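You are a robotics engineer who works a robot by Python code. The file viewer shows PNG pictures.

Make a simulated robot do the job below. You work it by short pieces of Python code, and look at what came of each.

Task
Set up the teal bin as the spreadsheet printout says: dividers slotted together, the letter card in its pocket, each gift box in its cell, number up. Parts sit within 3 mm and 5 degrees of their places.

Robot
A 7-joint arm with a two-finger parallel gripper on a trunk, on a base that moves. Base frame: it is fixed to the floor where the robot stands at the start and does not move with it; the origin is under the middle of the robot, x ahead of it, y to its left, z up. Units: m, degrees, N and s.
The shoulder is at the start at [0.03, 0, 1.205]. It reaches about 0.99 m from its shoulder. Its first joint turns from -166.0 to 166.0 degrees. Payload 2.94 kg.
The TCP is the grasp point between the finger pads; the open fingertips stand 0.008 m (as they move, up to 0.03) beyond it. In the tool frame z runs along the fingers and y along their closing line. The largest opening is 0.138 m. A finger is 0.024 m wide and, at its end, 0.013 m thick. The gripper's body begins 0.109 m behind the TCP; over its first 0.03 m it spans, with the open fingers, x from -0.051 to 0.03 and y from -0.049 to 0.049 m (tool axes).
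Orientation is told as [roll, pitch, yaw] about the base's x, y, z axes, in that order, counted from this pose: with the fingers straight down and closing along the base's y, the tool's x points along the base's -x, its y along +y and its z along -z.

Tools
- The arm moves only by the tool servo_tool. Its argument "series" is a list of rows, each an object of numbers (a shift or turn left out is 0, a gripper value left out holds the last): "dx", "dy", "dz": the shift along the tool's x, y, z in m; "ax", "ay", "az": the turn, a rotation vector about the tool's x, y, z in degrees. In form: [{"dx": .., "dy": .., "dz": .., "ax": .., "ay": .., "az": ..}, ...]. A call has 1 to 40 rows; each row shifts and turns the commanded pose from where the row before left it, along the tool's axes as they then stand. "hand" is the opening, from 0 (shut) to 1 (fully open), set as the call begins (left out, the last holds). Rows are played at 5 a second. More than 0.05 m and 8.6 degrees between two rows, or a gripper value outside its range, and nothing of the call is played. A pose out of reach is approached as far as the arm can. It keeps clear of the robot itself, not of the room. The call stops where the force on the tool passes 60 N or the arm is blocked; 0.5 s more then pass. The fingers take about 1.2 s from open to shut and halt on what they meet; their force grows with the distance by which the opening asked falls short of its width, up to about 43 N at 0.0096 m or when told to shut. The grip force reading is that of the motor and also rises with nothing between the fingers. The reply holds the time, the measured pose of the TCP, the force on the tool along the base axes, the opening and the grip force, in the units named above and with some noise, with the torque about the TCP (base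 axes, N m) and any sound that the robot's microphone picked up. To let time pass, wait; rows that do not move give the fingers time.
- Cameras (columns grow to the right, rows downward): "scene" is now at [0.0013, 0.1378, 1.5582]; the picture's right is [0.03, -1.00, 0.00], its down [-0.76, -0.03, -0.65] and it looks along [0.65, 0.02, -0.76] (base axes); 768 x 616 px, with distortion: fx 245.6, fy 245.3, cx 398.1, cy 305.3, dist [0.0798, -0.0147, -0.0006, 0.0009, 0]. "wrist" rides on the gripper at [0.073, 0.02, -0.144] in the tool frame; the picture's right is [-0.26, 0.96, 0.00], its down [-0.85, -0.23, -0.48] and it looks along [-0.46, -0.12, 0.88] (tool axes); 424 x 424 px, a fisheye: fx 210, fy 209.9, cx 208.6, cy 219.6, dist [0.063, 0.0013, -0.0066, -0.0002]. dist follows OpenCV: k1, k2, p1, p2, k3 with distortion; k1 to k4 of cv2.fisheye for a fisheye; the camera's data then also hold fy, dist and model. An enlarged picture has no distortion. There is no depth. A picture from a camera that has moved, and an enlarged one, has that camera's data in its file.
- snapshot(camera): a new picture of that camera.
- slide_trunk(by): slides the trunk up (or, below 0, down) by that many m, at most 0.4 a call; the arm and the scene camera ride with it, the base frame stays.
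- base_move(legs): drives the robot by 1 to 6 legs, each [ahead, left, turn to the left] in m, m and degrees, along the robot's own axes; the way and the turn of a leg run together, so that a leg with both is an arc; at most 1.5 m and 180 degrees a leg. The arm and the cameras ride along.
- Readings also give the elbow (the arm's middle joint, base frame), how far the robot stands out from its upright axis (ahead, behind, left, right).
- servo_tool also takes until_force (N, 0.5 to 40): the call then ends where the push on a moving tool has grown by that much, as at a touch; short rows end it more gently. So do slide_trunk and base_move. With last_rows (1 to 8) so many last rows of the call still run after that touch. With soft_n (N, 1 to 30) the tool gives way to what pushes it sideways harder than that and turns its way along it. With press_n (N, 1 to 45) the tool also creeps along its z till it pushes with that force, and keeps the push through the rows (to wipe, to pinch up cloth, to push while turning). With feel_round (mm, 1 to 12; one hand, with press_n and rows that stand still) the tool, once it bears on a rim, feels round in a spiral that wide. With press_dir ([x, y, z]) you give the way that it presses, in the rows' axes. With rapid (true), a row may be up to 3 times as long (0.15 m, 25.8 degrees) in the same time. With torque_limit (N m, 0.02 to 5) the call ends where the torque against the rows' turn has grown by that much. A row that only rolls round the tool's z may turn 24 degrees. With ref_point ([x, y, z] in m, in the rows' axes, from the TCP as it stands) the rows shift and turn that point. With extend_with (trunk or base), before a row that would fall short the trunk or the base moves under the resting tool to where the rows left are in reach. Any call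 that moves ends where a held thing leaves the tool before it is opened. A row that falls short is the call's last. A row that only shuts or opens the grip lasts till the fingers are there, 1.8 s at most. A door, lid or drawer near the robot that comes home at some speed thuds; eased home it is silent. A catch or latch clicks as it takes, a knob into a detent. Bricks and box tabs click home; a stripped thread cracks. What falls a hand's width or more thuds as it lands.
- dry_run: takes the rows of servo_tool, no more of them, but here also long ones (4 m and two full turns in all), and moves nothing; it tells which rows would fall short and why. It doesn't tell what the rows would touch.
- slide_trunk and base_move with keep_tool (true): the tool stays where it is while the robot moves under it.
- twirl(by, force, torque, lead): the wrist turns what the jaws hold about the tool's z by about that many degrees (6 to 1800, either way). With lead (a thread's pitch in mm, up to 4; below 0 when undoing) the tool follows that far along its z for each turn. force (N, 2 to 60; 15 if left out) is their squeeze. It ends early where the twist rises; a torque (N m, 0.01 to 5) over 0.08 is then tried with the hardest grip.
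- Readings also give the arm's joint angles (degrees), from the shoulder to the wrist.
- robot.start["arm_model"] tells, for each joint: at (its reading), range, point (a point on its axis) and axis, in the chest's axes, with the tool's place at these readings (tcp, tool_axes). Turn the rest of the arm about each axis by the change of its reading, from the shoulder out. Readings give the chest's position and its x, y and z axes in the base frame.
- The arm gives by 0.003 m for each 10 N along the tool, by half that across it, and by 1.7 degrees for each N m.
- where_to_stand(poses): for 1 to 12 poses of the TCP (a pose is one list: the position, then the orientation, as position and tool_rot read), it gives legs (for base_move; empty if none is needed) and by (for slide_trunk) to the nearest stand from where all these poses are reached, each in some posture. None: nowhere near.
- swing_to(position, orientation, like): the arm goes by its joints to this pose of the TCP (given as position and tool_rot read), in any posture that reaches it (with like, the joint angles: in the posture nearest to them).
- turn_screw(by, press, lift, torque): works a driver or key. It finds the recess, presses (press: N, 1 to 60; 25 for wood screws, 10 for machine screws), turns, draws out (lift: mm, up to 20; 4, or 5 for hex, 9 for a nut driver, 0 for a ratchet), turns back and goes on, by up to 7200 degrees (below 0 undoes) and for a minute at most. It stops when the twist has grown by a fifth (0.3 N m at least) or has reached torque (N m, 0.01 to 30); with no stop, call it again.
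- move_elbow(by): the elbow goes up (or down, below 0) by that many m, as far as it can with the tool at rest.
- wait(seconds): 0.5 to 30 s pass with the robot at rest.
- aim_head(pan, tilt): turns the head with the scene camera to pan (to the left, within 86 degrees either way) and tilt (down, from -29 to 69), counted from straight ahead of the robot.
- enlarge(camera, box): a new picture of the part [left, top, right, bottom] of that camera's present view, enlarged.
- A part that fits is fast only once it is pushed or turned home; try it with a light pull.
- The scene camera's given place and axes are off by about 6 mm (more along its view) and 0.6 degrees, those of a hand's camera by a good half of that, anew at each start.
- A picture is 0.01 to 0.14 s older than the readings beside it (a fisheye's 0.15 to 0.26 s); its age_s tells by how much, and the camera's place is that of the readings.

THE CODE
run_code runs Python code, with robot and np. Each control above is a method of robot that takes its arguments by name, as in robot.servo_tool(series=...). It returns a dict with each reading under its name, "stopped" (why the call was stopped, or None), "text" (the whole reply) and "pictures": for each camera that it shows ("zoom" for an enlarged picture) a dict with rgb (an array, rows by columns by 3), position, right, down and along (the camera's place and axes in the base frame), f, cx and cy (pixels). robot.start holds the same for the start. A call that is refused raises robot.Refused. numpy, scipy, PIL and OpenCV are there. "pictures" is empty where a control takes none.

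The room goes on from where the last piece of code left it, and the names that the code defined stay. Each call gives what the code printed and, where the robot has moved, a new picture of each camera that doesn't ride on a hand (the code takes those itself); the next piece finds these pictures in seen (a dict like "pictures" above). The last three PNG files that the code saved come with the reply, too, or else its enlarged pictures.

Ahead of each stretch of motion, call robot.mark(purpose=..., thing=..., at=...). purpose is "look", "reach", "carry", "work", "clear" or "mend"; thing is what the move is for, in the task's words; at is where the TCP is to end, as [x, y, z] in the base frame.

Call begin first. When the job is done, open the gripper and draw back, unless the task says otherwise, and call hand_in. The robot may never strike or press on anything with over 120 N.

Request:
begin()

```text
The code runs in /workdir/runs/start0.
clock: 0.0
position: [0.3342, 0.2739, 1.1323]
tool_rot: [0.1, 0.0, 0.0]
ft_force: [-0.1, -0.1, 0.0]
torque: [0.0, -0.04, -0.01]
gripper_width: 0.138
grip_force: 0.2
joint angles: [-38.1, 9.2, 4.4, 111.5, -0.8, 59.3, 42.8]
elbow: [0.1019, 0.0534, 1.5562]
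trunk travel left (down, up): [-0.425, 0.029]
robot x, y, heading: [-0.0045, 0.0003, 0.0]
stands out: [0.386, 0.283, 0.367, 0.283]
chest position: [-0.0004, -0.0004, 1.2044]
chest axes: [[1.0, 0.0, 0.0], [0.0, 1.0, 0.0], [0.0, 0.0, 1.0]]
head pan, tilt: [2.0, 49.4]
at 0 s; pictures: scene
```

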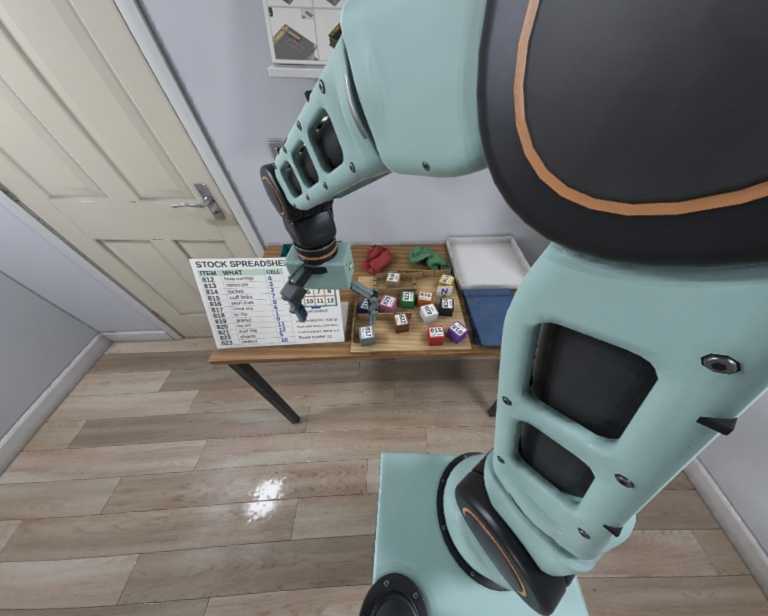

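```python
print({k:v for k,v in robot.start.items() if k not in('pictures','text')})
print({k:(v if k!='rgb' else v.shape) for k,v in robot.start['pictures']['scene'].items()})
from PIL import Image
import cv2
def save(p,name): Image.fromarray(p['rgb']).save(name)
z=robot.enlarge(camera='scene',box=[180,230,360,370]); save(z['pictures']['zoom'],'a.png')
print(z['text'])
z=robot.enlarge(camera='scene',box=[340,230,540,370]); save(z['pictures']['zoom'],'b.png')
w=robot.snapshot(camera='wrist'); save(w['pictures']['wrist'],'c.png');print({k:(v if k!='rgb' else v.shape) for k,v in w['pictures']['wrist'].items()})
```

```text
{'stopped': None, 'clock': 0.0, 'position': [0.3342, 0.2739, 1.1323], 'tool_rot': [0.1, 0.0, 0.0], 'ft_force': [-0.1, -0.1, 0.0], 'torque': [0.0, -0.04, -0.01], 'gripper_width': 0.138, 'grip_force': 0.2, 'joint angles': [-38.1, 9.2, 4.4, 111.5, -0.8, 59.3, 42.8], 'elbow': [0.1019, 0.0534, 1.5562], 'trunk travel left (down, up)': [-0.425, 0.029], 'robot x, y, heading': [-0.0045, 0.0003, 0.0], 'stands out': [0.386, 0.283, 0.367, 0.283], 'chest position': [-0.0004, -0.0004, 1.2044], 'chest axes': [[1.0, 0.0, 0.0], [0.0, 1.0, 0.0], [0.0, 0.0, 1.0]], 'head pan, tilt': [2.0, 49.4], 'arm_model': {'at': [-38.09, 9.23, 4.35, 111.54, -0.81, 59.26, 42.81], 'range': [[-164.0, 164.0], [-84.0, 118.0], [-147.0, 147.0], [2.0, 147.0], [-164.0, 164.0], [-115.0, 115.0], [-172.0, 172.0]], 'point': [[0.03, 0.0, -0.14], [0.03, 0.0, 0.0], [0.0436, 0.0107, 0.1066], [0.1003, 0.0584, 0.3499], [0.1841, 0.1354, 0.322], [0.3342, 0.2743, 0.2004], [0.3342, 0.2743, 0.1304]], 'axis': [[0.0, 0.0, -1.0], [-0.6169, 0.7871, 0.0], [0.1262, 0.0989, 0.9871], [-0.6741, 0.7386, 0.0122], [0.6307, 0.584, -0.5111], [-0.6794, 0.7338, 0.0001], [0.0, 0.0001, -1.0]], 'slides': [False, False, False, False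, False, False, False], 'tcp': [0.3342, 0.2744, -0.0716], 'tool_axes': [[-1.0, 0.0001, 0.0], [0.0001, 1.0, 0.0001], [0.0, 0.0001, -1.0]]}}
{'position': array([1.3000e-03, 1.3780e-01, 1.5582e+00]), 'right': array([ 0.0343, -0.9994,  0.    ]), 'down': array([-0.7589, -0.026 , -0.6507]), 'along': array([ 0.6503,  0.0223, -0.7593]), 'f': 245.6, 'cx': 398.1, 'cy': 305.3, 'fy': 245.3, 'dist': array([ 0.0798, -0.0147, -0.0006,  0.0009,  0.    ]), 'model': 'radial', 'age_s': 0.093, 'rgb': (616, 768, 3)}
4.42 times; it has an f, cx and cy of its own
{'position': array([0.2621, 0.294 , 1.2765]), 'right': array([ 2.630e-01,  9.648e-01, -8.000e-04]), 'down': array([ 0.8479, -0.2308,  0.4772]), 'along': array([ 0.4602, -0.1262, -0.8788]), 'f': 210.0, 'cx': 208.6, 'cy': 219.6, 'fy': 209.9, 'dist': array([ 0.063 ,  0.0013, -0.0066, -0.0002]), 'model': 'fisheye', 'age_s': 0.224, 'rgb': (424, 424, 3)}
at 0 s; pictures: a.png, b.png, c.png
```

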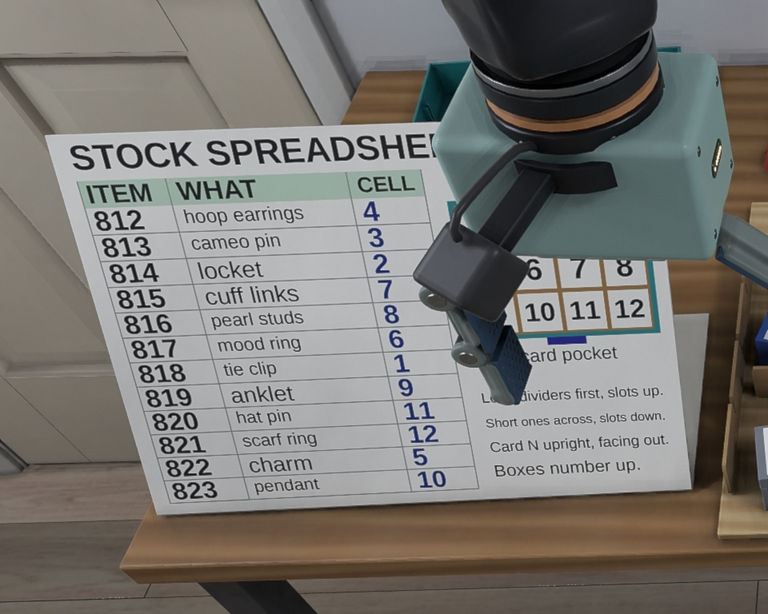

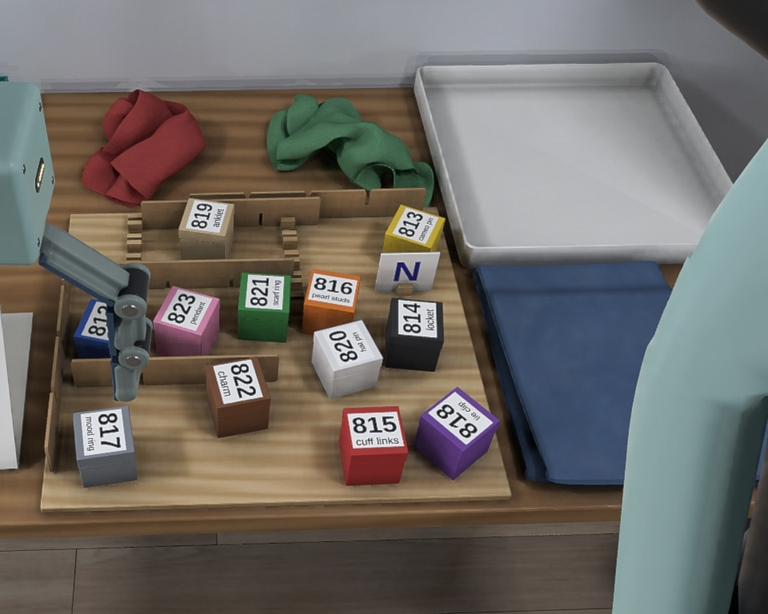

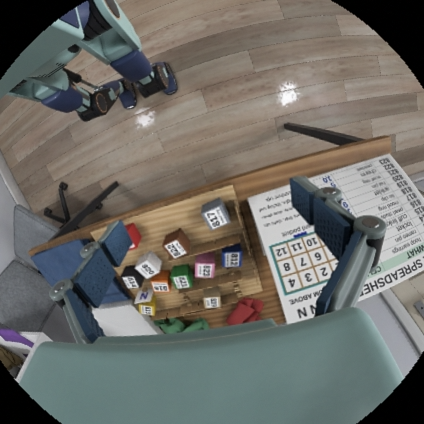

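```python
z=robot.enlarge(camera='wrist',box=[240,150,424,334]); Image.fromarray(z['pictures']['zoom']['rgb'][::-1,::-1]).save('a.png'); print(z['text'])
z=robot.enlarge(camera='wrist',box=[100,170,280,350]); Image.fromarray(z['pictures']['zoom']['rgb'][::-1,::-1]).save('b.png'); print(z['text'],z['pictures']['zoom']['rgb'].shape)
z=robot.enlarge(camera='scene',box=[250,0,380,110]); save(z['pictures']['zoom'],'c.png')
print({k:(v if k!='rgb' else v.shape) for k,v in z['pictures']['zoom'].items()})
```

```text
1.31 times; it has an f, cx and cy of its own
1.97 times; it has an f, cx and cy of its own (424, 424, 3)
{'position': array([1.3000e-03, 1.3780e-01, 1.5582e+00]), 'right': array([ 0.0343, -0.9994,  0.    ]), 'down': array([-0.7589, -0.026 , -0.6507]), 'along': array([ 0.6503,  0.0223, -0.7593]), 'f': 1533.1, 'cx': 874.0, 'cy': 1764.6, 'age_s': 0.093, 'rgb': (614, 768, 3)}
at 0 s; pictures: a.png, b.png, c.png
```

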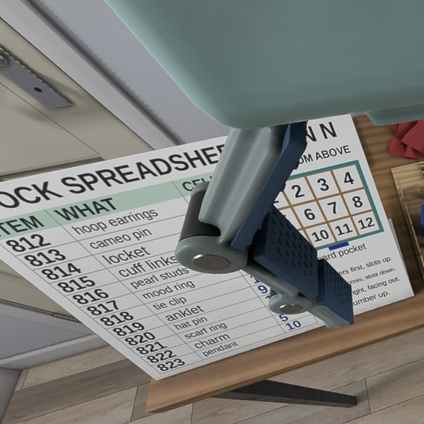

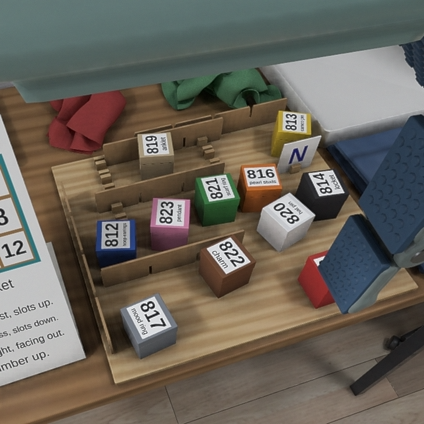

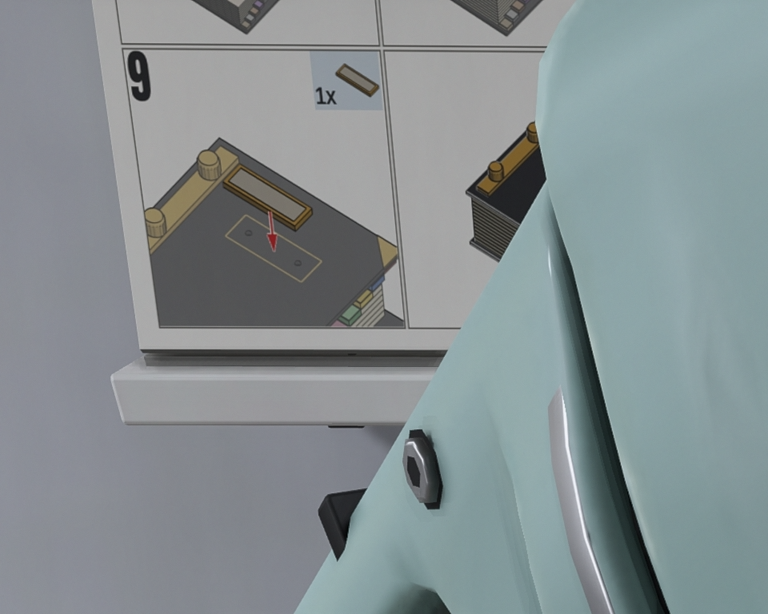

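```python
def ray(p,u,v):
    f=p['f'];fy=p.get('fy',f)
    m=p.get('model')
    if m=='fisheye':
        K=np.array([[f,0,p['cx']],[0,fy,p['cy']],[0,0,1]])
        xd=(u-p['cx'])/f; yd=(v-p['cy'])/fy; td=np.hypot(xd,yd); k=p['dist']; t=td
        for _ in range(20):
            g=t*(1+k[0]*t**2+k[1]*t**4+k[2]*t**6+k[3]*t**8)-td
            t-=g/(1+3*k[0]*t**2+5*k[1]*t**4+7*k[2]*t**6+9*k[3]*t**8)
        s=np.sin(t)/max(td,1e-9); d=np.array([xd*s,yd*s,np.cos(t)])
    elif m=='radial':
        K=np.array([[f,0,p['cx']],[0,fy,p['cy']],[0,0,1]])
        xy=cv2.undistortPointsIter(np.array([[[u,v]]],float),K,np.array(p['dist']),None,None,(3,100,1e-9))[0,0]
        d=np.array([xy[0],xy[1],1])
    else:
        d=np.array([(u-p['cx'])/f,(v-p['cy'])/fy,1])
    d=d[0]*np.array(p['right'])+d[1]*np.array(p['down'])+d[2]*np.array(p['along'])
    return np.array(p['position'],float),d/np.linalg.norm(d)
def proj(p,X):
    X=np.atleast_2d(np.array(X,float))-np.array(p['position'])
    c=np.stack([X@np.array(p['right']),X@np.array(p['down']),X@np.array(p['along'])],1)
    f=p['f'];fy=p.get('fy',f);m=p.get('model')
    if m=='fisheye':
        r=np.hypot(c[:,0],c[:,1]);t=np.arctan2(r,c[:,2]);k=p['dist']
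        td=t*(1+k[0]*t**2+k[1]*t**4+k[2]*t**6+k[3]*t**8)
        x=c[:,0]/r*td;y=c[:,1]/r*td
    else:
        x=c[:,0]/c[:,2];y=c[:,1]/c[:,2]
        if m=='radial':
            k1,k2,p1,p2,k3=p['dist'];r2=x*x+y*y;g=1+k1*r2+k2*r2**2+k3*r2**3
            x,y=x*g+2*p1*x*y+p2*(r2+2*x*x),y*g+p1*(r2+2*y*y)+2*p2*x*y
    return np.stack([x*f+p['cx'],y*fy+p['cy']],1)
def onz(p,u,v,z):
    o,d=ray(p,u,v); return o+d*(z-o[2])/d[2]
def tri(*obs):
    A=np.zeros((3,3));b=np.zeros(3);R=[]
    for p,u,v in obs:
        o,d=ray(p,u,v);M=np.eye(3)-np.outer(d,d);A+=M;b+=M@o;R.append((o,M))
    X=np.linalg.solve(A,b)
    return X.round(4),[round(float(np.linalg.norm(M@(X-o))),4) for o,M in R]
def zoom(cam,box): return robot.enlarge(camera=cam,box=[int(b) for b in box])['pictures']['zoom']
np.set_printoptions(precision=4,suppress=True,linewidth=150)
S0=zoom('scene',[340,230,540,370]); W0=zoom('wrist',[100,170,280,350])
print({k:v for k,v in W0.items() if k!='rgb'})
fl=lambda u,v:(423-u,423-v)
for n,s,w in [('817',(104,432),(148,320)),('822',(238,380),(229,255)),('819',(206,215),(156,147)),('816',(332,288),(260,177)),('boardFL',(41,511),(115,383)),('boardBL',(70,214),(51,166))]:
    print(n,tri((S0,*s),(W0,*fl(*w))))
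SA=zoom('scene',[180,230,360,370]);
for n,s in [('sheetBL',(159,514)),('sheetBR',(693,490)),('tableFL',(121,568)),('tableBL',(368,72))]:
    print(n,onz(SA,*s,0.75))
```

```text
{'position': array([0.2621, 0.294 , 1.2765]), 'right': array([ 0.263 ,  0.9648, -0.0008]), 'down': array([ 0.8479, -0.2308,  0.4772]), 'along': array([ 0.4602, -0.1262, -0.8788]), 'f': 412.9, 'cx': 260.8, 'cy': 108.6, 'age_s': 0.224}
817 (array([0.4617, 0.2557, 0.8845]), [0.0031, 0.0031])
822 (array([0.5163, 0.1447, 0.8903]), [0.0026, 0.0026])
819 (array([0.7062, 0.1819, 0.9027]), [0.0023, 0.0023])
816 (array([0.6335, 0.0581, 0.8827]), [0.0005, 0.0005])
boardFL (array([0.4228, 0.309 , 0.8212]), [0.0066, 0.0066])
boardBL (array([0.7208, 0.3219, 0.8887]), [0.0004, 0.0004])
sheetBL [0.4635 0.812  0.75  ]
sheetBR [0.5031 0.3592 0.75  ]
tableFL [0.412 0.818 0.75 ]
tableBL [1.0881 0.8644 0.75  ]
at 0 s; pictures: 008_zoom.png, 009_zoom.png, 010_zoom.png
```

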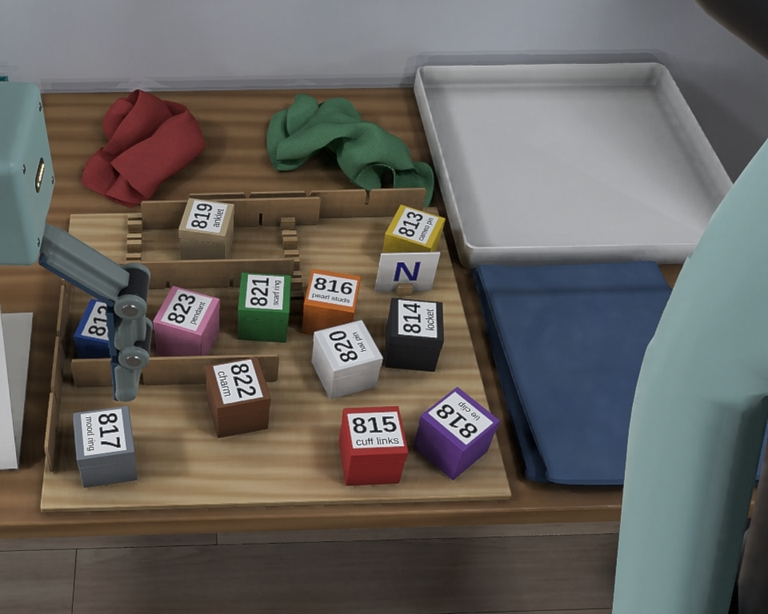

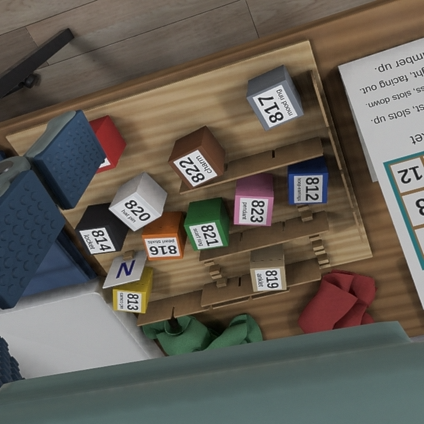

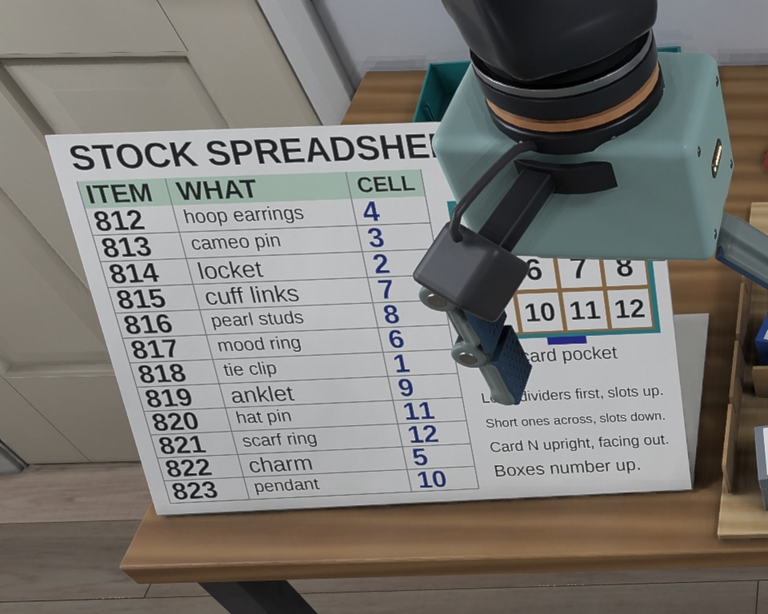

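```python
A=zoom('scene',[345,262,425,326]);save(A,'a.png')
B=zoom('scene',[400,262,480,326]);save(B,'b.png')
C=zoom('wrist',[0,0,220,220]);save(C,'c.png')
WA=zoom('wrist',[240,150,424,334])
print(tri((SA,693,490),(WA,*fl(416,294))))
print(tri((SA,159,514),(WA,*fl(157,381))))
print(tri((SA,121,568),(WA,*fl(146,411))))
print(tri((SA,630,309),(WA,*fl(364,222))))
print(tri((SA,118,219),(WA,*fl(28,249))))
print(tri((SA,709,314),(WA,*fl(394,218))))
```

```text
(array([0.4535, 0.3303, 0.8411]), [0.0076, 0.0076])
(array([0.4563, 0.8016, 0.7587]), [0.0027, 0.0027])
(array([0.4129, 0.8195, 0.7456]), [0.0019, 0.0019])
(array([0.4899, 0.3574, 1.0074]), [0.0038, 0.0038])
(array([0.5889, 0.7824, 0.9785]), [0.0001, 0.0001])
(array([0.5701, 0.3314, 0.9108]), [0.0027, 0.0027])
at 0 s; pictures: a.png, b.png, c.png
```

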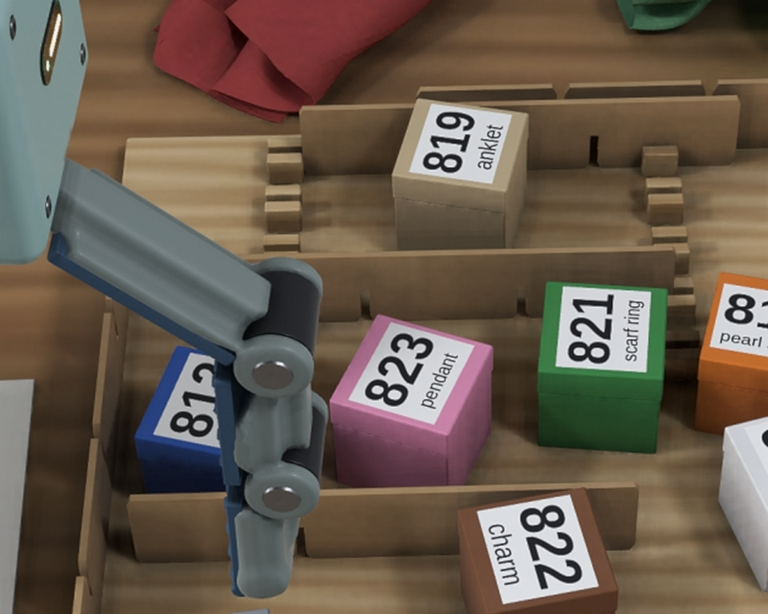

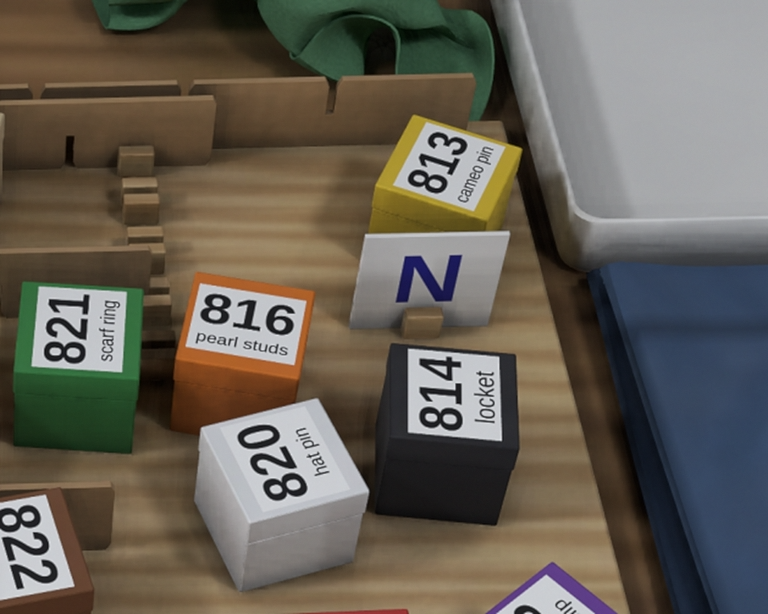

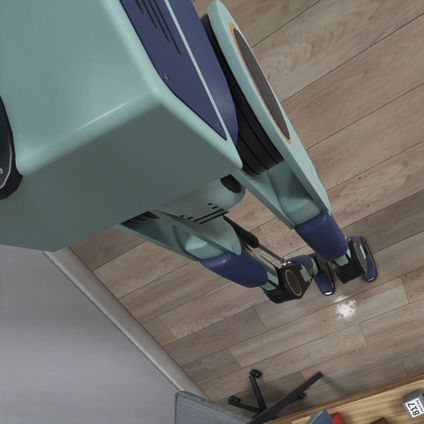

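```python
for zt in (0.80,0.83,0.85):
    BL=onz(SA,159,514,zt);BR=onz(SA,693,490,zt)
    o,d=ray(SA,47,135);e=BR-BL
    t=((BL-o)@e)/(d@e);print(zt,BL,BR,'TL',o+t*d, 'bin',onz(SA,430,63,zt+.05),onz(SA,682,47,zt+.05),'table',onz(SA,121,568,zt),onz(SA,368,72,zt))
    print('   board',[onz(S0,*q,zt+.01)[:2] for q in [(41,511),(511,496),(70,214),(437,208)]])
    print('   box815',[onz(S0,*q,zt+.055)[:2] for q in [(343,408),(400,406),(408,452),(347,455)]])
P0=robot.start['pictures']['scene']
for z in (1.0,1.05): print(onz(P0,381,453,z),onz(P0,374,580,z))
```

```text
0.8 [0.4349 0.7703 0.8   ] [0.4721 0.3455 0.8   ] TL [0.5863 0.7836 1.063 ] bin [0.972  0.7131 0.85  ] [1.0107 0.4441 0.85  ] table [0.3866 0.7759 0.8   ] [1.0209 0.8195 0.8   ]
   board [array([0.4235, 0.3157]), array([ 0.453 , -0.1004]), array([0.806 , 0.3438]), array([ 0.8305, -0.0754])]
   box815 [array([0.5117, 0.0505]), array([ 0.5157, -0.0009]), array([ 0.4667, -0.0038]), array([0.4618, 0.0492])]
0.83 [0.4178 0.7453 0.83  ] [0.4534 0.3373 0.83  ] TL [0.5631 0.758  1.0826] bin [0.9308 0.6887 0.88  ] [0.968  0.4312 0.88  ] table [0.3714 0.7507 0.83  ] [0.9805 0.7925 0.83  ]
   board [array([0.4066, 0.3085]), array([ 0.4349, -0.0909]), array([0.7737, 0.3355]), array([ 0.7972, -0.0669])]
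   box815 [array([0.4899, 0.0542]), array([0.4937, 0.005 ]), array([0.4468, 0.0023]), array([0.4421, 0.053 ])]
0.85 [0.4063 0.7286 0.85  ] [0.441  0.3318 0.85  ] TL [0.5477 0.741  1.0957] bin [0.9034 0.6724 0.9   ] [0.9395 0.4225 0.9   ] table [0.3612 0.7339 0.85  ] [0.9536 0.7745 0.85  ]
   board [array([0.3953, 0.3038]), array([ 0.4228, -0.0845]), array([0.7522, 0.33  ]), array([ 0.7751, -0.0612])]
   box815 [array([0.4754, 0.0567]), array([0.4791, 0.0089]), array([0.4336, 0.0063]), array([0.429 , 0.0555])]
[0.1001 0.1746 1.    ] [-0.0562  0.1718  1.    ]
[0.0913 0.1713 1.05  ] [-0.051   0.1687  1.05  ]
at 0 s; pictures: none, as the robot has not moved
```

```python
from scipy.spatial.transform import Rotation as Rot, Slerp
from scipy.optimize import least_squares
R0=np.diag([-1.,1,-1])
def RM(rpy): return Rot.from_euler('xyz',rpy,degrees=True).as_matrix()@R0
def RPY(R): return Rot.from_matrix(R@R0.T).as_euler('xyz',degrees=True)
AM=robot.start['arm_model']
def fk(q):
    T=np.eye(4);pts=[]
    for i in range(7):
        a=np.array(AM['axis'][i]);a=a/np.linalg.norm(a);p=np.array(AM['point'][i])
        pts.append((T@np.r_[p,1])[:3])
        R=Rot.from_rotvec(a*np.radians(q[i]-AM['at'][i])).as_matrix()
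        M=np.eye(4);M[:3,:3]=R;M[:3,3]=p-R@p;T=T@M
    return (T@np.r_[AM['tcp'],1])[:3],T[:3,:3]@np.array(AM['tool_axes']).T,np.array(pts)
rng=np.array(AM['range'])
def ik(p,R,chest,head=0,q0=None):
    Rb=Rot.from_euler('z',head,degrees=True).as_matrix()
    pc=Rb.T@(np.array(p)-np.array(chest));Rc=Rb.T@R
    az=np.degrees(np.arctan2(pc[1],pc[0]-.03))
    if q0 is None: q0=np.array([-az,30,0,90,0,60,np.clip((az-RPY(Rc)[2]+180)%360-180,-170,170)])
    def f(q):
        t,Rt,_=fk(q);return np.r_[(t-pc)*1000,Rot.from_matrix(Rt@Rc.T).as_rotvec()*300,q[2]*0.01]
    s=least_squares(f,np.clip(q0,rng[:,0]+.1,rng[:,1]-.1),bounds=(rng[:,0],rng[:,1]))
    return s.x.round(1),round(float(np.linalg.norm(s.fun[:6])),1),(fk(s.x)[2]@Rb.T+np.array(chest))
import inspect
try: print(inspect.signature(robot.servo_tool), robot.servo_tool.__doc__)
except Exception as e: print(e)
tg={'binFL':([.90,.65,.87],0),'binFR':([.93,.47,.87],0),'813':([.72,-.04,.87],0),'817':([.45,.26,.87],0),'818':([.47,-.06,.87],0),'longback':([.77,.08,.87],90)}
for ch in ([.2,.42,1.2],[.24,.42,1.2],[.24,.38,1.2]):
    print(ch)
    for n,(p,y) in tg.items():
        q,e,pts=ik(p,RM([0,0,y]),ch);print('  ',n,q,e,pts[3])
print(robot.where_to_stand(poses=[list(p)+[0,0,y] for p,y in tg.values()])['text'])
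Wf=robot.snapshot(camera='wrist')['pictures']['wrist']
print('toes',onz(Wf,170,92,0),onz(Wf,130,105,0),'heel',onz(Wf,163,63,0),'table legs',onz(P0,297,421,0),onz(P0,492,415,0))
```

```text
(**given) None
[0.2, 0.42, 1.2]
   binFL [-18.9  84.5   0.   20.8  -0.   74.8  18.9] 0.0 [0.572  0.5374 1.2008]
   binFR [-4.1 80.3  0.  29.4 -0.  70.4  4.1] 0.0 [0.5897 0.4457 1.2273]
   813 [ 43.2  70.8   0.   48.9  -0.   60.3 -43.2] 0.0 [0.4861 0.1796 1.2859]
   817 [ 36.   31.4  -0.  145.1  -0.    3.4 -36. ] 0.0 [0.4054 0.2924 1.4893]
   818 [ 63.4  50.6  -0.   92.6  -0.   36.7 -63.4] 0.0 [0.3641 0.1517 1.402 ]
   longback [  32.2   64.1    0.    63.1   -0.    52.8 -122.2] 0.0 [0.5167 0.2395 1.3265]
[0.24, 0.42, 1.2]
   binFL [-20.1  70.5   0.   49.6  -0.   59.9  20.1] 0.0 [0.5995 0.5403 1.2881]
   binFR [-4.3 68.6  0.  53.7 -0.  57.8  4.3] 0.0 [0.6166 0.4462 1.2998]
   813 [ 45.6  65.    0.   61.1  -0.   53.8 -45.6] 0.0 [0.5083 0.1764 1.3209]
   817 [   4.4   39.5  -38.4  147.    85.    23.6 -121.3] 14.6 [0.5173 0.3796 1.4608]
   818 [ 67.4  48.9  -0.   96.6  -0.   34.5 -67.4] 0.0 [0.3829 0.1489 1.4111]
   longback [  34.2   58.9    0.    74.2   -0.    46.8 -124.2] 0.0 [0.5396 0.2367 1.3565]
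[0.24, 0.38, 1.2]
   binFL [-23.2  74.3   0.   41.7  -0.   64.   23.2] 0.0 [0.597  0.5201 1.2647]
   binFR [-7.8 69.5  0.  51.8 -0.  58.8  7.8] 0.0 [0.6159 0.4271 1.2943]
   813 [ 43.   60.5   0.   70.8  -0.   48.7 -43. ] 0.0 [0.5114 0.1547 1.3475]
   817 [ -17.    50.2  -52.4  147.    87.6   38.2 -112.8] 32.4 [0.5553 0.4388 1.4143]
   818 [ 65.6  45.3  -0.  104.9  -0.   29.8 -65.5] 0.0 [0.3859 0.1251 1.4289]
   longback [  31.    56.1    0.    80.5   -0.    43.4 -120.9] 0.0 [0.5425 0.2166 1.3727]
legs: [[0.45, 0.375, 0.0], [0.0, 0.0, 15.0]]
by: -0.4
toes [0.078  0.1162 0.    ] [ 0.0686 -0.1336  0.    ] heel [-0.0978  0.1269  0.    ] table legs [0.4247 0.7436 0.    ] [ 0.4968 -0.4022  0.    ]
at 0 s; pictures: scene
```

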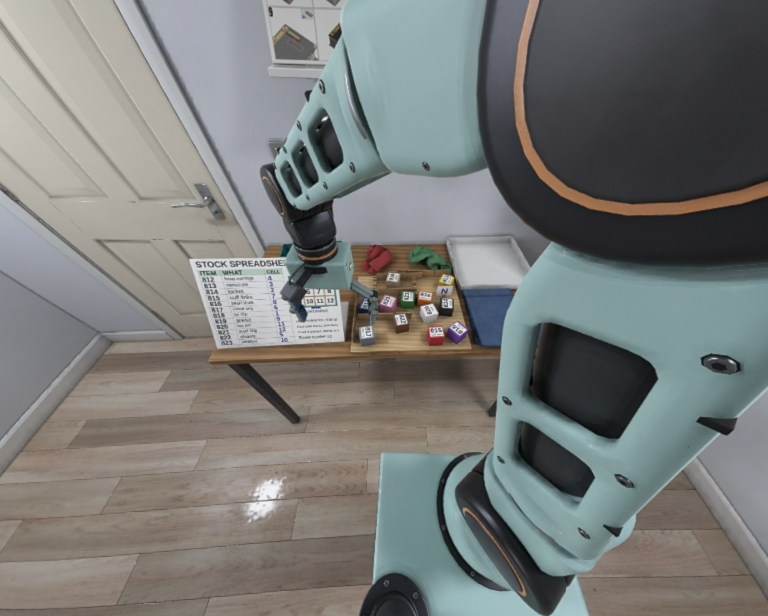

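```python
ST={'p':np.array(robot.start['position']),'R':RM(robot.start['tool_rot']),'last':robot.start}
def upd(r):
    ST['p']=np.array(r['position']);ST['R']=RM(r['tool_rot']);ST['last']=r;return r
def brief(r):
    print('t',r['clock'],'pos',r['position'],'rot',r['tool_rot'],'F',r['ft_force'],'T',r['torque'],'w',r['gripper_width'],'g',r['grip_force'],'stop',r['stopped'])
    for l in r['text'].split('\n'):
        if not any(l.startswith(k) for k in('clock','position','tool_rot','ft_force','torque','gripper_width','grip_force','chest axes','head pan','trunk travel','stands out','chest position','robot x','elbow','joint angles')): print('   |',l)
def rows_from(poses,p0,Rs):
    rows=[];p=p0;R=Rs
    for pn,Rn in poses:
        d=R.T@(pn-p);a=np.degrees(Rot.from_matrix(R.T@Rn).as_rotvec())
        rows.append(dict(dx=float(d[0]),dy=float(d[1]),dz=float(d[2]),ax=float(a[0]),ay=float(a[1]),az=float(a[2])));p=pn;R=Rn
    return rows
def plan(wps,vmax=0.046,wmax=8.0,blend=0.05,acc=0.016,vstart=None,vend=None,p0=None,Rs=None):
    """wps: list of (pos, rpy or None [,vmax on the leg to it]); rpy is interpolated unwrapped"""
    p0=ST['p'] if p0 is None else p0; Rs=ST['R'] if Rs is None else Rs
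    X=[np.r_[p0,RPY(Rs)]];V=[]
    for w in wps:
        r=X[-1][3:].copy() if w[1] is None else np.array(w[1] if np.ndim(w[1]) else [0,0,w[1]],float)
        if len(X)==1: X[0][5]+=0
        X.append(np.r_[w[0],r]);V.append(w[2] if len(w)>2 else vmax)
    X=np.array(X); sc=np.r_[1,1,1,[vmax/wmax]*3]
    if 'yaw' in ST:
        k=round((ST['yaw']-X[0][5])/360); X[0][5]+=360*k
    ln=lambda d:np.maximum(np.linalg.norm(d[...,:3],axis=-1),np.linalg.norm((d*sc)[...,3:],axis=-1))
    L=[max(float(ln(X[i+1]-X[i])),1e-6) for i in range(len(X)-1)]
    pts=[X[0]];vs=[V[0]]
    cur=X[0]
    for i in range(1,len(X)):
        if i<len(X)-1:
            b=min(blend,L[i-1]*0.5,L[i]*0.5)
            a=X[i]+(X[i-1]-X[i])*b/L[i-1];c=X[i]+(X[i+1]-X[i])*b/L[i]
        else: a=X[i]
        for t in np.linspace(0,1,120)[1:]: pts.append(cur+(a-cur)*t);vs.append(V[i-1])
        if i<len(X)-1:
            for t in np.linspace(0,1,60)[1:]: pts.append((1-t)**2*a+2*t*(1-t)*X[i]+t*t*c);vs.append(V[i-1]*(1-t)+V[i]*t)
            cur=c
    pts=np.array(pts);vs=np.array(vs);ds=ln(np.diff(pts,axis=0))+1e-12
    vs[0]=min(vs[0],vstart or 0.004);vs[-1]=min(vs[-1],vend or 0.003)
    for i in range(1,len(vs)): vs[i]=min(vs[i],np.sqrt(vs[i-1]**2+2*acc*ds[i-1]))
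    for i in range(len(vs)-2,-1,-1): vs[i]=min(vs[i],np.sqrt(vs[i+1]**2+2*acc*ds[i]))
    T=np.r_[0,np.cumsum(ds/((vs[1:]+vs[:-1])/2))];n=int(np.ceil(T[-1]))
    tt=np.linspace(0,T[-1],n+1)[1:]
    Q=np.stack([np.interp(tt,T,pts[:,k]) for k in range(6)],1)
    return [(q[:3],RM(q[3:])) for q in Q],X[-1][5]
def go(wps,hand=None,dry=False,quiet=False,extra=0,kw={},**k):
    poses,yaw=plan(wps,**k)
    rows=rows_from(poses,ST['p'],ST['R'])+[dict(dx=0.)]*extra
    if dry: 
        print(len(rows),'rows');print(robot.dry_run(series=rows[:40])['text']);return
    for i in range(0,len(rows),40):
        a=dict(series=rows[i:i+40],**kw)
        if hand is not None and i==0: a['hand']=float(hand)
        r=upd(robot.servo_tool(**a))
        if r['stopped']: break
    ST['yaw']=yaw
    if not quiet: brief(r); print('   err mm',((ST['p']-poses[-1][0])*1000).round(1),'rows',len(rows))
    return r
go([([0.62,0.14,1.10],20)],dry=True)
robot.mark(purpose='reach',thing='long divider at the back of the board',at=[0.62,0.14,1.10])
r=go([([0.62,0.14,1.10],20)],hand=0.22)
print(r['text']); print(r['pictures'].keys())
W1=robot.snapshot(camera='wrist')['pictures']['wrist'];save(W1,'a.png')
```

```text
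10 rows
every row is in reach
t 2.4 pos [0.6205, 0.1389, 1.1013] rot [0.3, 0.2, 19.9] F [0.7, 0.1, 0.5] T [-0.01, 0.01, -0.02] w 0.0306 g 0.1 stop None
   | joints allow a turn about the tool's z of: [200.0, -190.0]
   err mm [ 0.5 -1.1  1.3] rows 10
clock: 2.4
position: [0.6205, 0.1389, 1.1013]
tool_rot: [0.3, 0.2, 19.9]
ft_force: [0.7, 0.1, 0.5]
torque: [-0.01, 0.01, -0.02]
gripper_width: 0.0306
grip_force: 0.1
joint angles: [-12.8, 41.5, 0.9, 66.8, -0.4, 71.9, -6.5]
elbow: [0.2878, 0.0604, 1.4486]
joints allow a turn about the tool's z of: [200.0, -190.0]
trunk travel left (down, up): [-0.425, 0.029]
robot x, y, heading: [-0.0045, 0.0003, 0.0]
stands out: [0.674, 0.283, 0.283, 0.283]
chest position: [-0.0003, -0.0004, 1.2044]
chest axes: [[1.0, 0.0, -0.0001], [0.0, 1.0, 0.0], [0.0001, 0.0, 1.0]]
head pan, tilt: [2.0, 49.4]
dict_keys([])
at 2 s; pictures: scene, a.png
```

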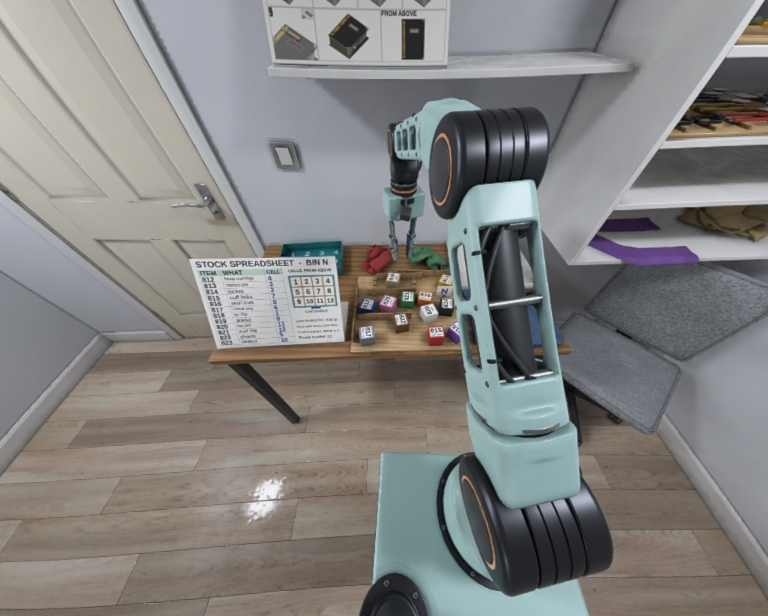

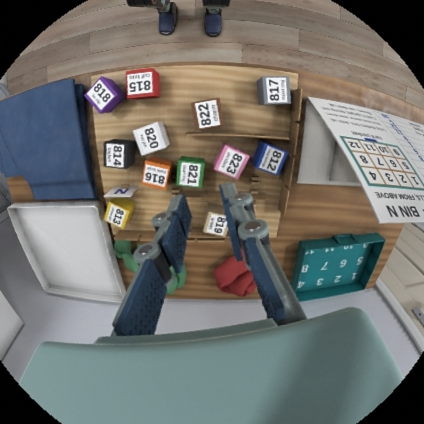

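```python
S1a=zoom('scene',[255,225,365,350]);save(S1a,'a.png')
W1b=zoom('wrist',[285,215,395,325]);
def savef(p,name,s=2):
    im=p['rgb'][::-1,::-1];Image.fromarray(im).resize((im.shape[1]*s,im.shape[0]*s),Image.BICUBIC).save(name)
savef(W1b,'b.png')
W1c=zoom('wrist',[85,55,315,285]);savef(W1c,'c.png')
S1c=zoom('scene',[340,255,480,360])
for p in (W1b,W1c): print({k:v for k,v in p.items() if k!='rgb'})
```

```text
{'position': array([0.5464, 0.1342, 1.2464]), 'right': array([-0.085 ,  0.9963,  0.0039]), 'down': array([0.8781, 0.0731, 0.4728]), 'along': array([ 0.4708,  0.0436, -0.8812]), 'f': 479.2, 'cx': -180.9, 'cy': 47.5, 'age_s': 0.223}
{'position': array([0.5464, 0.1342, 1.2464]), 'right': array([-0.085 ,  0.9963,  0.0039]), 'down': array([0.8781, 0.0731, 0.4728]), 'along': array([ 0.4708,  0.0436, -0.8812]), 'f': 286.4, 'cx': 231.4, 'cy': 315.4, 'age_s': 0.223}
at 2 s; pictures: a.png, b.png, c.png
```

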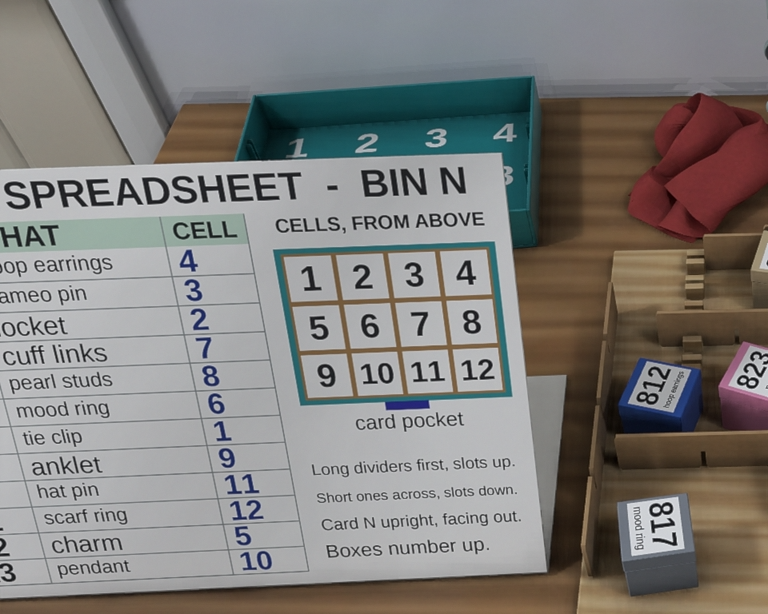

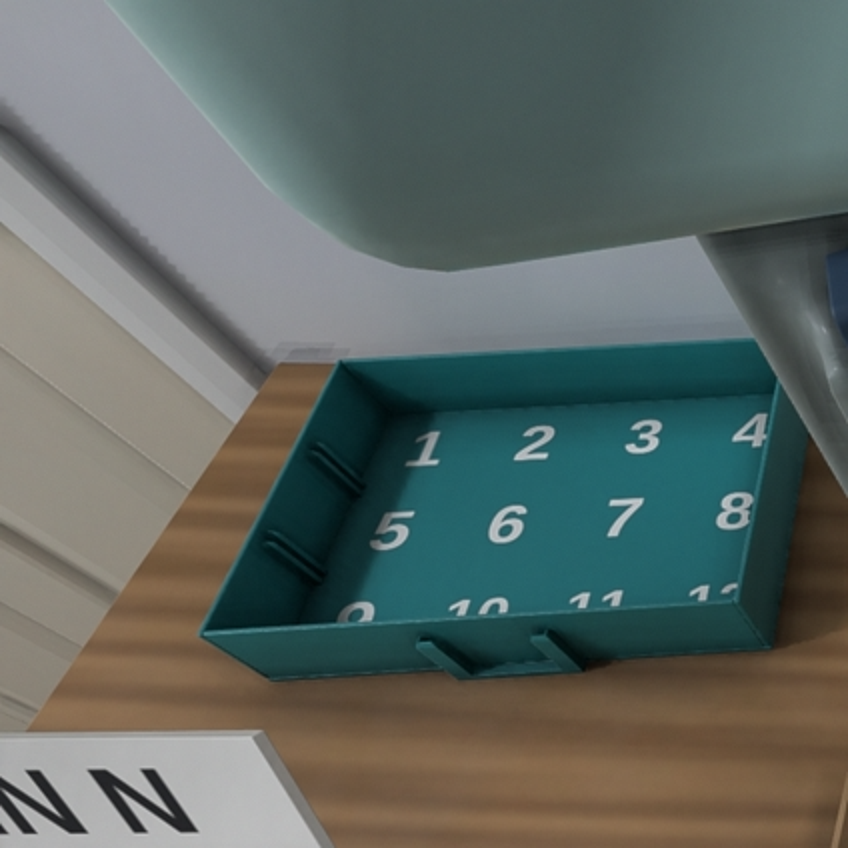

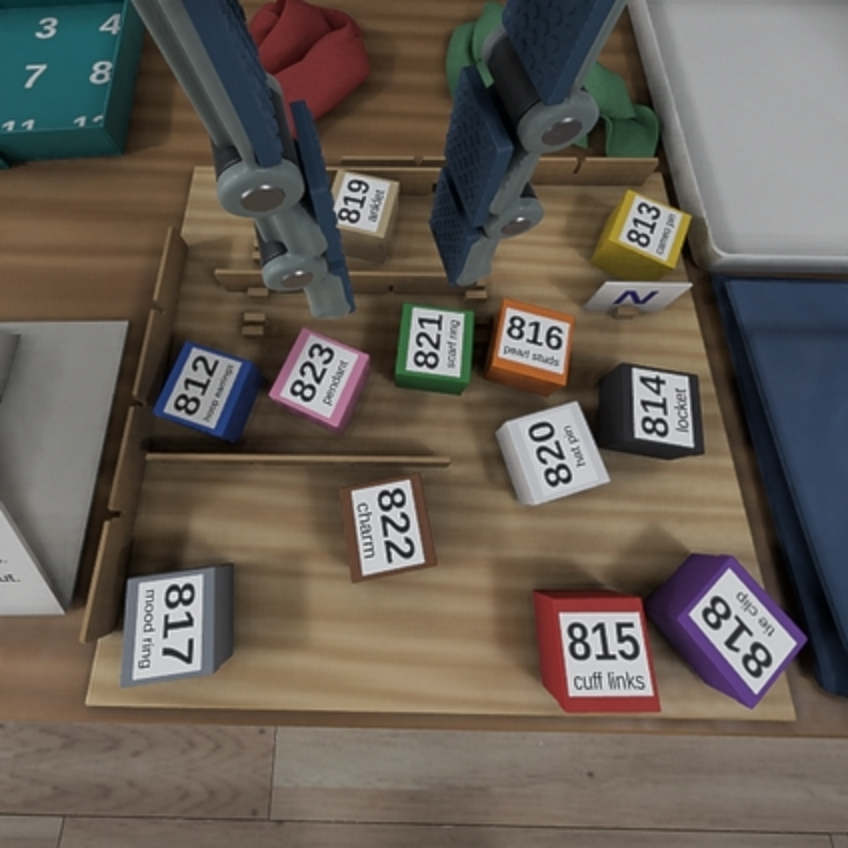

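```python
def f2(U,V,s=2,n=424): return (n-1-((U+.5)/s-.5),n-1-((V+.5)/s-.5))
for n,s,w0,w1 in [('817',(104,432),(148,320),(172,626)),('822',(238,380),(229,255),(387,529)),('819',(206,215),(156,147),(364,202)),('816',(332,288),(260,177),(533,343)),('boardFL',(41,511),(115,383),(86,705)),('boardBL',(70,214),(51,166),(195,167)),('813',(415,224),(294,122),(648,227))]:
    print(n,'w0w1',tri((W0,*fl(*w0)),(W1c,*f2(*w1))),'s,w1',tri((S0,*s),(W1c,*f2(*w1))))
print('bin FL rim',tri((S1a,253,95),(W1b,*f2(341,361))))
print('bin 1',tri((S1a,297,147),(W1b,*f2(424,449))),'bin 4',tri((S1a,505,133),(W1b,*f2(750,430))))
print('bin NR bottom',tri((S1a,536,245),(W1b,*f2(772,648))),'NR rim',tri((S1a,528,210),(W1b,*f2(738,602))))
print('sheet TR',tri((S1a,501,153),(W1b,*f2(255,738))))
print('table BL',tri((S1a,184,104),(W1b,*f2(278,364))))
P1=seen['scene']
for px in [(450,55),(630,63),(270,77),(450,78),(268,68)]:
    o,d=ray(P1,*px);print(px,[ (o+d*(x-o[0])/d[0]).round(3) for x in (0.85,1.0)])
```

```text
817 w0w1 (array([0.4841, 0.2511, 0.848 ]), [0.0007, 0.0007]) s,w1 (array([0.4843, 0.2586, 0.8439]), [0.0054, 0.0054])
822 w0w1 (array([0.5425, 0.132 , 0.8569]), [0.0017, 0.0017]) s,w1 (array([0.5432, 0.1396, 0.8511]), [0.0061, 0.0061])
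819 w0w1 (array([0.7672, 0.1682, 0.8502]), [0.0028, 0.0028]) s,w1 (array([0.7754, 0.179 , 0.8405]), [0.0077, 0.0077])
816 w0w1 (array([0.6652, 0.0398, 0.8505]), [0.0014, 0.0014]) s,w1 (array([0.6633, 0.0483, 0.8532]), [0.0065, 0.0065])
boardFL w0w1 (array([0.4347, 0.3056, 0.8043]), [0.0006, 0.0006]) s,w1 (array([0.4322, 0.3156, 0.7919]), [0.0044, 0.0044])
boardBL w0w1 (array([0.813 , 0.3284, 0.8117]), [0.0016, 0.0016]) s,w1 (array([0.8379, 0.3493, 0.7773]), [0.0038, 0.0038])
813 w0w1 (array([ 0.7632, -0.0538,  0.8512]), [0.0034, 0.0034]) s,w1 (array([ 0.7571, -0.0414,  0.8578]), [0.0061, 0.0061])
bin FL rim (array([1.0111, 0.7372, 0.822 ]), [0.0007, 0.0007])
bin 1 (array([0.9768, 0.6938, 0.7838]), [0.0002, 0.0002]) bin 4 (array([1.0243, 0.4933, 0.7706]), [0.0004, 0.0004])
bin NR bottom (array([0.8512, 0.4271, 0.7703]), [0.0025, 0.0025]) NR rim (array([0.8515, 0.4277, 0.8142]), [0.0016, 0.0016])
sheet TR (array([0.6347, 0.3635, 1.0538]), [0.0001, 0.0001])
table BL (array([1.0495, 0.8386, 0.7808]), [0.0009, 0.0009])
(450, 55) [array([0.85 , 0.045, 1.475]), array([1.   , 0.029, 1.46 ])]
(630, 63) [array([ 0.85 , -0.37 ,  1.452]), array([ 1.   , -0.46 ,  1.433])]
(270, 77) [array([0.85 , 0.488, 1.433]), array([1.   , 0.55 , 1.411])]
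(450, 78) [array([0.85 , 0.039, 1.437]), array([1.   , 0.021, 1.415])]
(268, 68) [array([0.85 , 0.486, 1.448]), array([1.   , 0.548, 1.429])]
at 2 s; pictures: none, as the robot has not moved
```

```python
c,_=tri((C,165,107),(P0,381,453));print(c,_)
o,d=ray(C,243,168);t=((c-o)[:2]@d[:2])/(d[:2]@d[:2]);print('torso bottom',o+t*d)
for px in [(243,168),(290,140),(275,175),(325,215),(335,245),(230,185)]:
    o,d=ray(C,*px);print(px,[(o+d*(y-o[1])/d[1]).round(3) for y in (0.17,0.12,0.0)])
zt=0.795
print('edge',[onz(W1c,*f2(*q),zt) for q in [(0,722),(300,727),(848,737)]], onz(W0,*fl(160,386),zt),onz(WA,*fl(146,411),zt),onz(SA,121,568,zt))
print('bin rim',[onz(W1b,*f2(*q),zt+.045) for q in [(341,361),(203,635),(738,602)]])
print('nums',[onz(W1b,*f2(*q),zt+.003) for q in [(424,449),(534,443),(644,437),(750,430),(392,530),(734,512)]])
print('sheet',onz(W1c,*f2(65,612),zt),onz(W1c,*f2(128,322),zt),onz(WA,*fl(157,381),zt))
for ch in ([.26,.46,1.204],[.28,.46,1.204],[.28,.46,1.15]):
    print(ch)
    for n,(p,y) in {'c1':([.955,.675,.84],8),'c1hi':([.955,.675,.93],8),'813':([.763,-.054,.84],0),'817':([.484,.251,.84],0),'817hi':([.484,.251,.95],0),'long':([.81,.07,.84],90),'card':([.81,.54,.86],90)}.items():
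        q,e,pts=ik(p,RM([0,0,y]),ch);print('  ',n,q,e,pts[3],pts[5])
Wt=zoom('wrist',[110,0,260,100]);save(Wt,'a.png')
```

```text
[0.0942 0.1655 1.0563] [0.0067, 0.0067]
torso bottom [0.0973 0.1617 0.9856]
(243, 168) [array([0.108, 0.17 , 1.004]), array([0.045, 0.12 , 0.894]), array([-0.104,  0.   ,  0.63 ])]
(290, 140) [array([-0.015,  0.17 ,  0.798]), array([-0.127,  0.12 ,  0.605]), array([-0.395,  0.   ,  0.142])]
(275, 175) [array([0.08 , 0.17 , 0.928]), array([0.007, 0.12 , 0.787]), array([-0.17 ,  0.   ,  0.449])]
(325, 215) [array([0.059, 0.17 , 0.741]), array([-0.023,  0.12 ,  0.525]), array([-0.22 ,  0.   ,  0.006])]
(335, 245) [array([0.11 , 0.17 , 0.746]), array([0.049, 0.12 , 0.533]), array([-0.099,  0.   ,  0.019])]
(230, 185) [array([0.135, 0.17 , 1.042]), array([0.083, 0.12 , 0.947]), array([-0.04,  0.  ,  0.72])]
edge [array([0.4203, 0.3592, 0.795 ]), array([0.4336, 0.1771, 0.795 ]), array([ 0.4573, -0.151 ,  0.795 ])] [0.4196 0.2534 0.795 ] [0.3979 0.7684 0.795 ] [0.3892 0.7802 0.795 ]
bin rim [array([0.9923, 0.7126, 0.84  ]), array([0.7886, 0.6784, 0.84  ]), array([0.832 , 0.4086, 0.84  ])]
nums [array([0.9638, 0.6769, 0.798 ]), array([0.9747, 0.6084, 0.798 ]), array([0.9856, 0.5395, 0.798 ]), array([0.9973, 0.473 , 0.798 ]), array([0.8972, 0.6645, 0.798 ]), array([0.9283, 0.4611, 0.798 ])]
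sheet [0.4775 0.339  0.795 ] [0.6724 0.3558 0.795 ] [0.4411 0.7629 0.795 ]
[0.26, 0.46, 1.204]
   c1 [-17.9  83.4   0.   28.6  -0.   68.    9.9] 0.0 [0.634  0.5712 1.2114] [0.955  0.6749 1.112 ]
   c1hi [-17.9  73.4   0.   34.1  -0.   72.6   9.9] 0.0 [0.6275 0.5691 1.2743] [0.955  0.6749 1.202 ]
   813 [ 47.4  83.3   0.   28.9  -0.   67.8 -47.4] 0.0 [0.5348 0.194  1.2124] [ 0.763  -0.0541  1.112 ]
   817 [ 47.1  39.    0.  141.3   0.   -0.4 -47.1] 0.0 [0.4622 0.2744 1.4622] [0.484  0.2509 1.112 ]
   817hi [ 47.1  16.4  -0.  143.8  -0.   19.8 -47.1] 0.0 [0.3815 0.3614 1.5397] [0.484  0.2509 1.222 ]
   long [  36.9   70.     0.    57.    -0.    53.  -126.9] 0.0 [0.57   0.2501 1.2953] [0.8101 0.07   1.112 ]
   card [ -8.7  51.2  -0.   94.8  -0.   34.  -81.2] 0.0 [0.5885 0.5059 1.4029] [0.8101 0.54   1.132 ]
[0.28, 0.46, 1.204]
   c1 [-18.4  76.6   0.   42.8  -0.   60.6  10.4] 0.0 [0.6498 0.5732 1.254 ] [0.955  0.6749 1.112 ]
   c1hi [-18.4  67.4   0.   46.2  -0.   66.4  10.4] 0.0 [0.6378 0.5692 1.3109] [0.955  0.6749 1.202 ]
   813 [ 48.6  78.2   0.   39.5  -0.   62.3 -48.6] 0.0 [0.5476 0.1904 1.2443] [ 0.763  -0.0541  1.112 ]
   817 [ 50.2  38.8   0.  143.6  -0.   -2.4 -50.2] 0.0 [0.4714 0.2661 1.4631] [0.484  0.2509 1.112 ]
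   817hi [ 50.2  15.2  -0.  146.1  -0.   18.7 -50.2] 0.0 [0.3914 0.3622 1.5425] [0.484  0.2509 1.222 ]
   long [  37.9   67.2    0.    63.1   -0.    49.7 -127.9] 0.0 [0.5821 0.2478 1.3122] [0.8101 0.07   1.112 ]
   card [ -9.1  49.3  -0.   99.4  -0.   31.4 -80.9] 0.0 [0.6014 0.5066 1.4131] [0.8101 0.54   1.132 ]
[0.28, 0.46, 1.15]
   c1 [-18.4  70.7  -0.   45.7  -0.   63.6  10.4] 0.0 [0.6431 0.571  1.2367] [0.955  0.6749 1.112 ]
   c1hi [-18.4  63.4   0.   45.2  -0.   71.5  10.4] 0.0 [0.6299 0.5666 1.2808] [0.955  0.6749 1.202 ]
   813 [ 48.6  72.1   0.   42.7  -0.   65.2 -48.6] 0.0 [0.5435 0.195  1.2279] [ 0.763  -0.0541  1.112 ]
   817 [ 50.2  27.1  -0.  145.7  -0.    7.2 -50.2] 0.0 [0.4343 0.3106 1.455 ] [0.484  0.2509 1.112 ]
   817hi [ 50.2   4.8  -0.  144.6  -0.   30.6 -50.2] 0.0 [0.3512 0.4105 1.5059] [0.484  0.2509 1.222 ]
   long [  37.9   61.4    0.    65.1   -0.    53.5 -127.9] 0.0 [0.5721 0.2556 1.2925] [0.8101 0.07   1.112 ]
   card [ -9.1  42.7  -0.  100.5  -0.   36.9 -80.9] 0.0 [0.5758 0.5025 1.3915] [0.8101 0.54   1.132 ]
at 2 s; pictures: a.png
```

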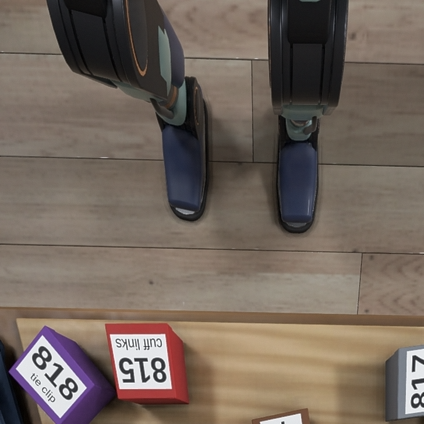

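```python
robot.mark(purpose='reach',thing='stand from which both the board and the teal bin are in reach',at=[0.62,0.14,1.10])
r=upd(robot.base_move(legs=[[0.24,0.43,0]],keep_tool=True));print(r['text'])
```

```text
clock: 12.8
position: [0.6198, 0.1454, 1.1023]
tool_rot: [0.2, 0.0, 20.1]
ft_force: [-0.6, -0.2, 0.8]
torque: [0.0, 0.0, -0.01]
gripper_width: 0.0306
grip_force: 0.1
joint angles: [30.7, 18.1, -10.6, 105.3, 4.0, 57.0, -63.0]
elbow: [0.3904, 0.356, 1.5379]
trunk travel left (down, up): [-0.425, 0.029]
robot x, y, heading: [0.2373, 0.4341, -0.1]
stands out: [0.433, 0.283, 0.283, 0.345]
chest position: [0.2393, 0.4338, 1.2046]
chest axes: [[1.0, 0.0015, 0.0], [-0.0015, 1.0, 0.0001], [0.0, -0.0001, 1.0]]
head pan, tilt: [2.0, 49.4]
at 13 s; pictures: scene
```

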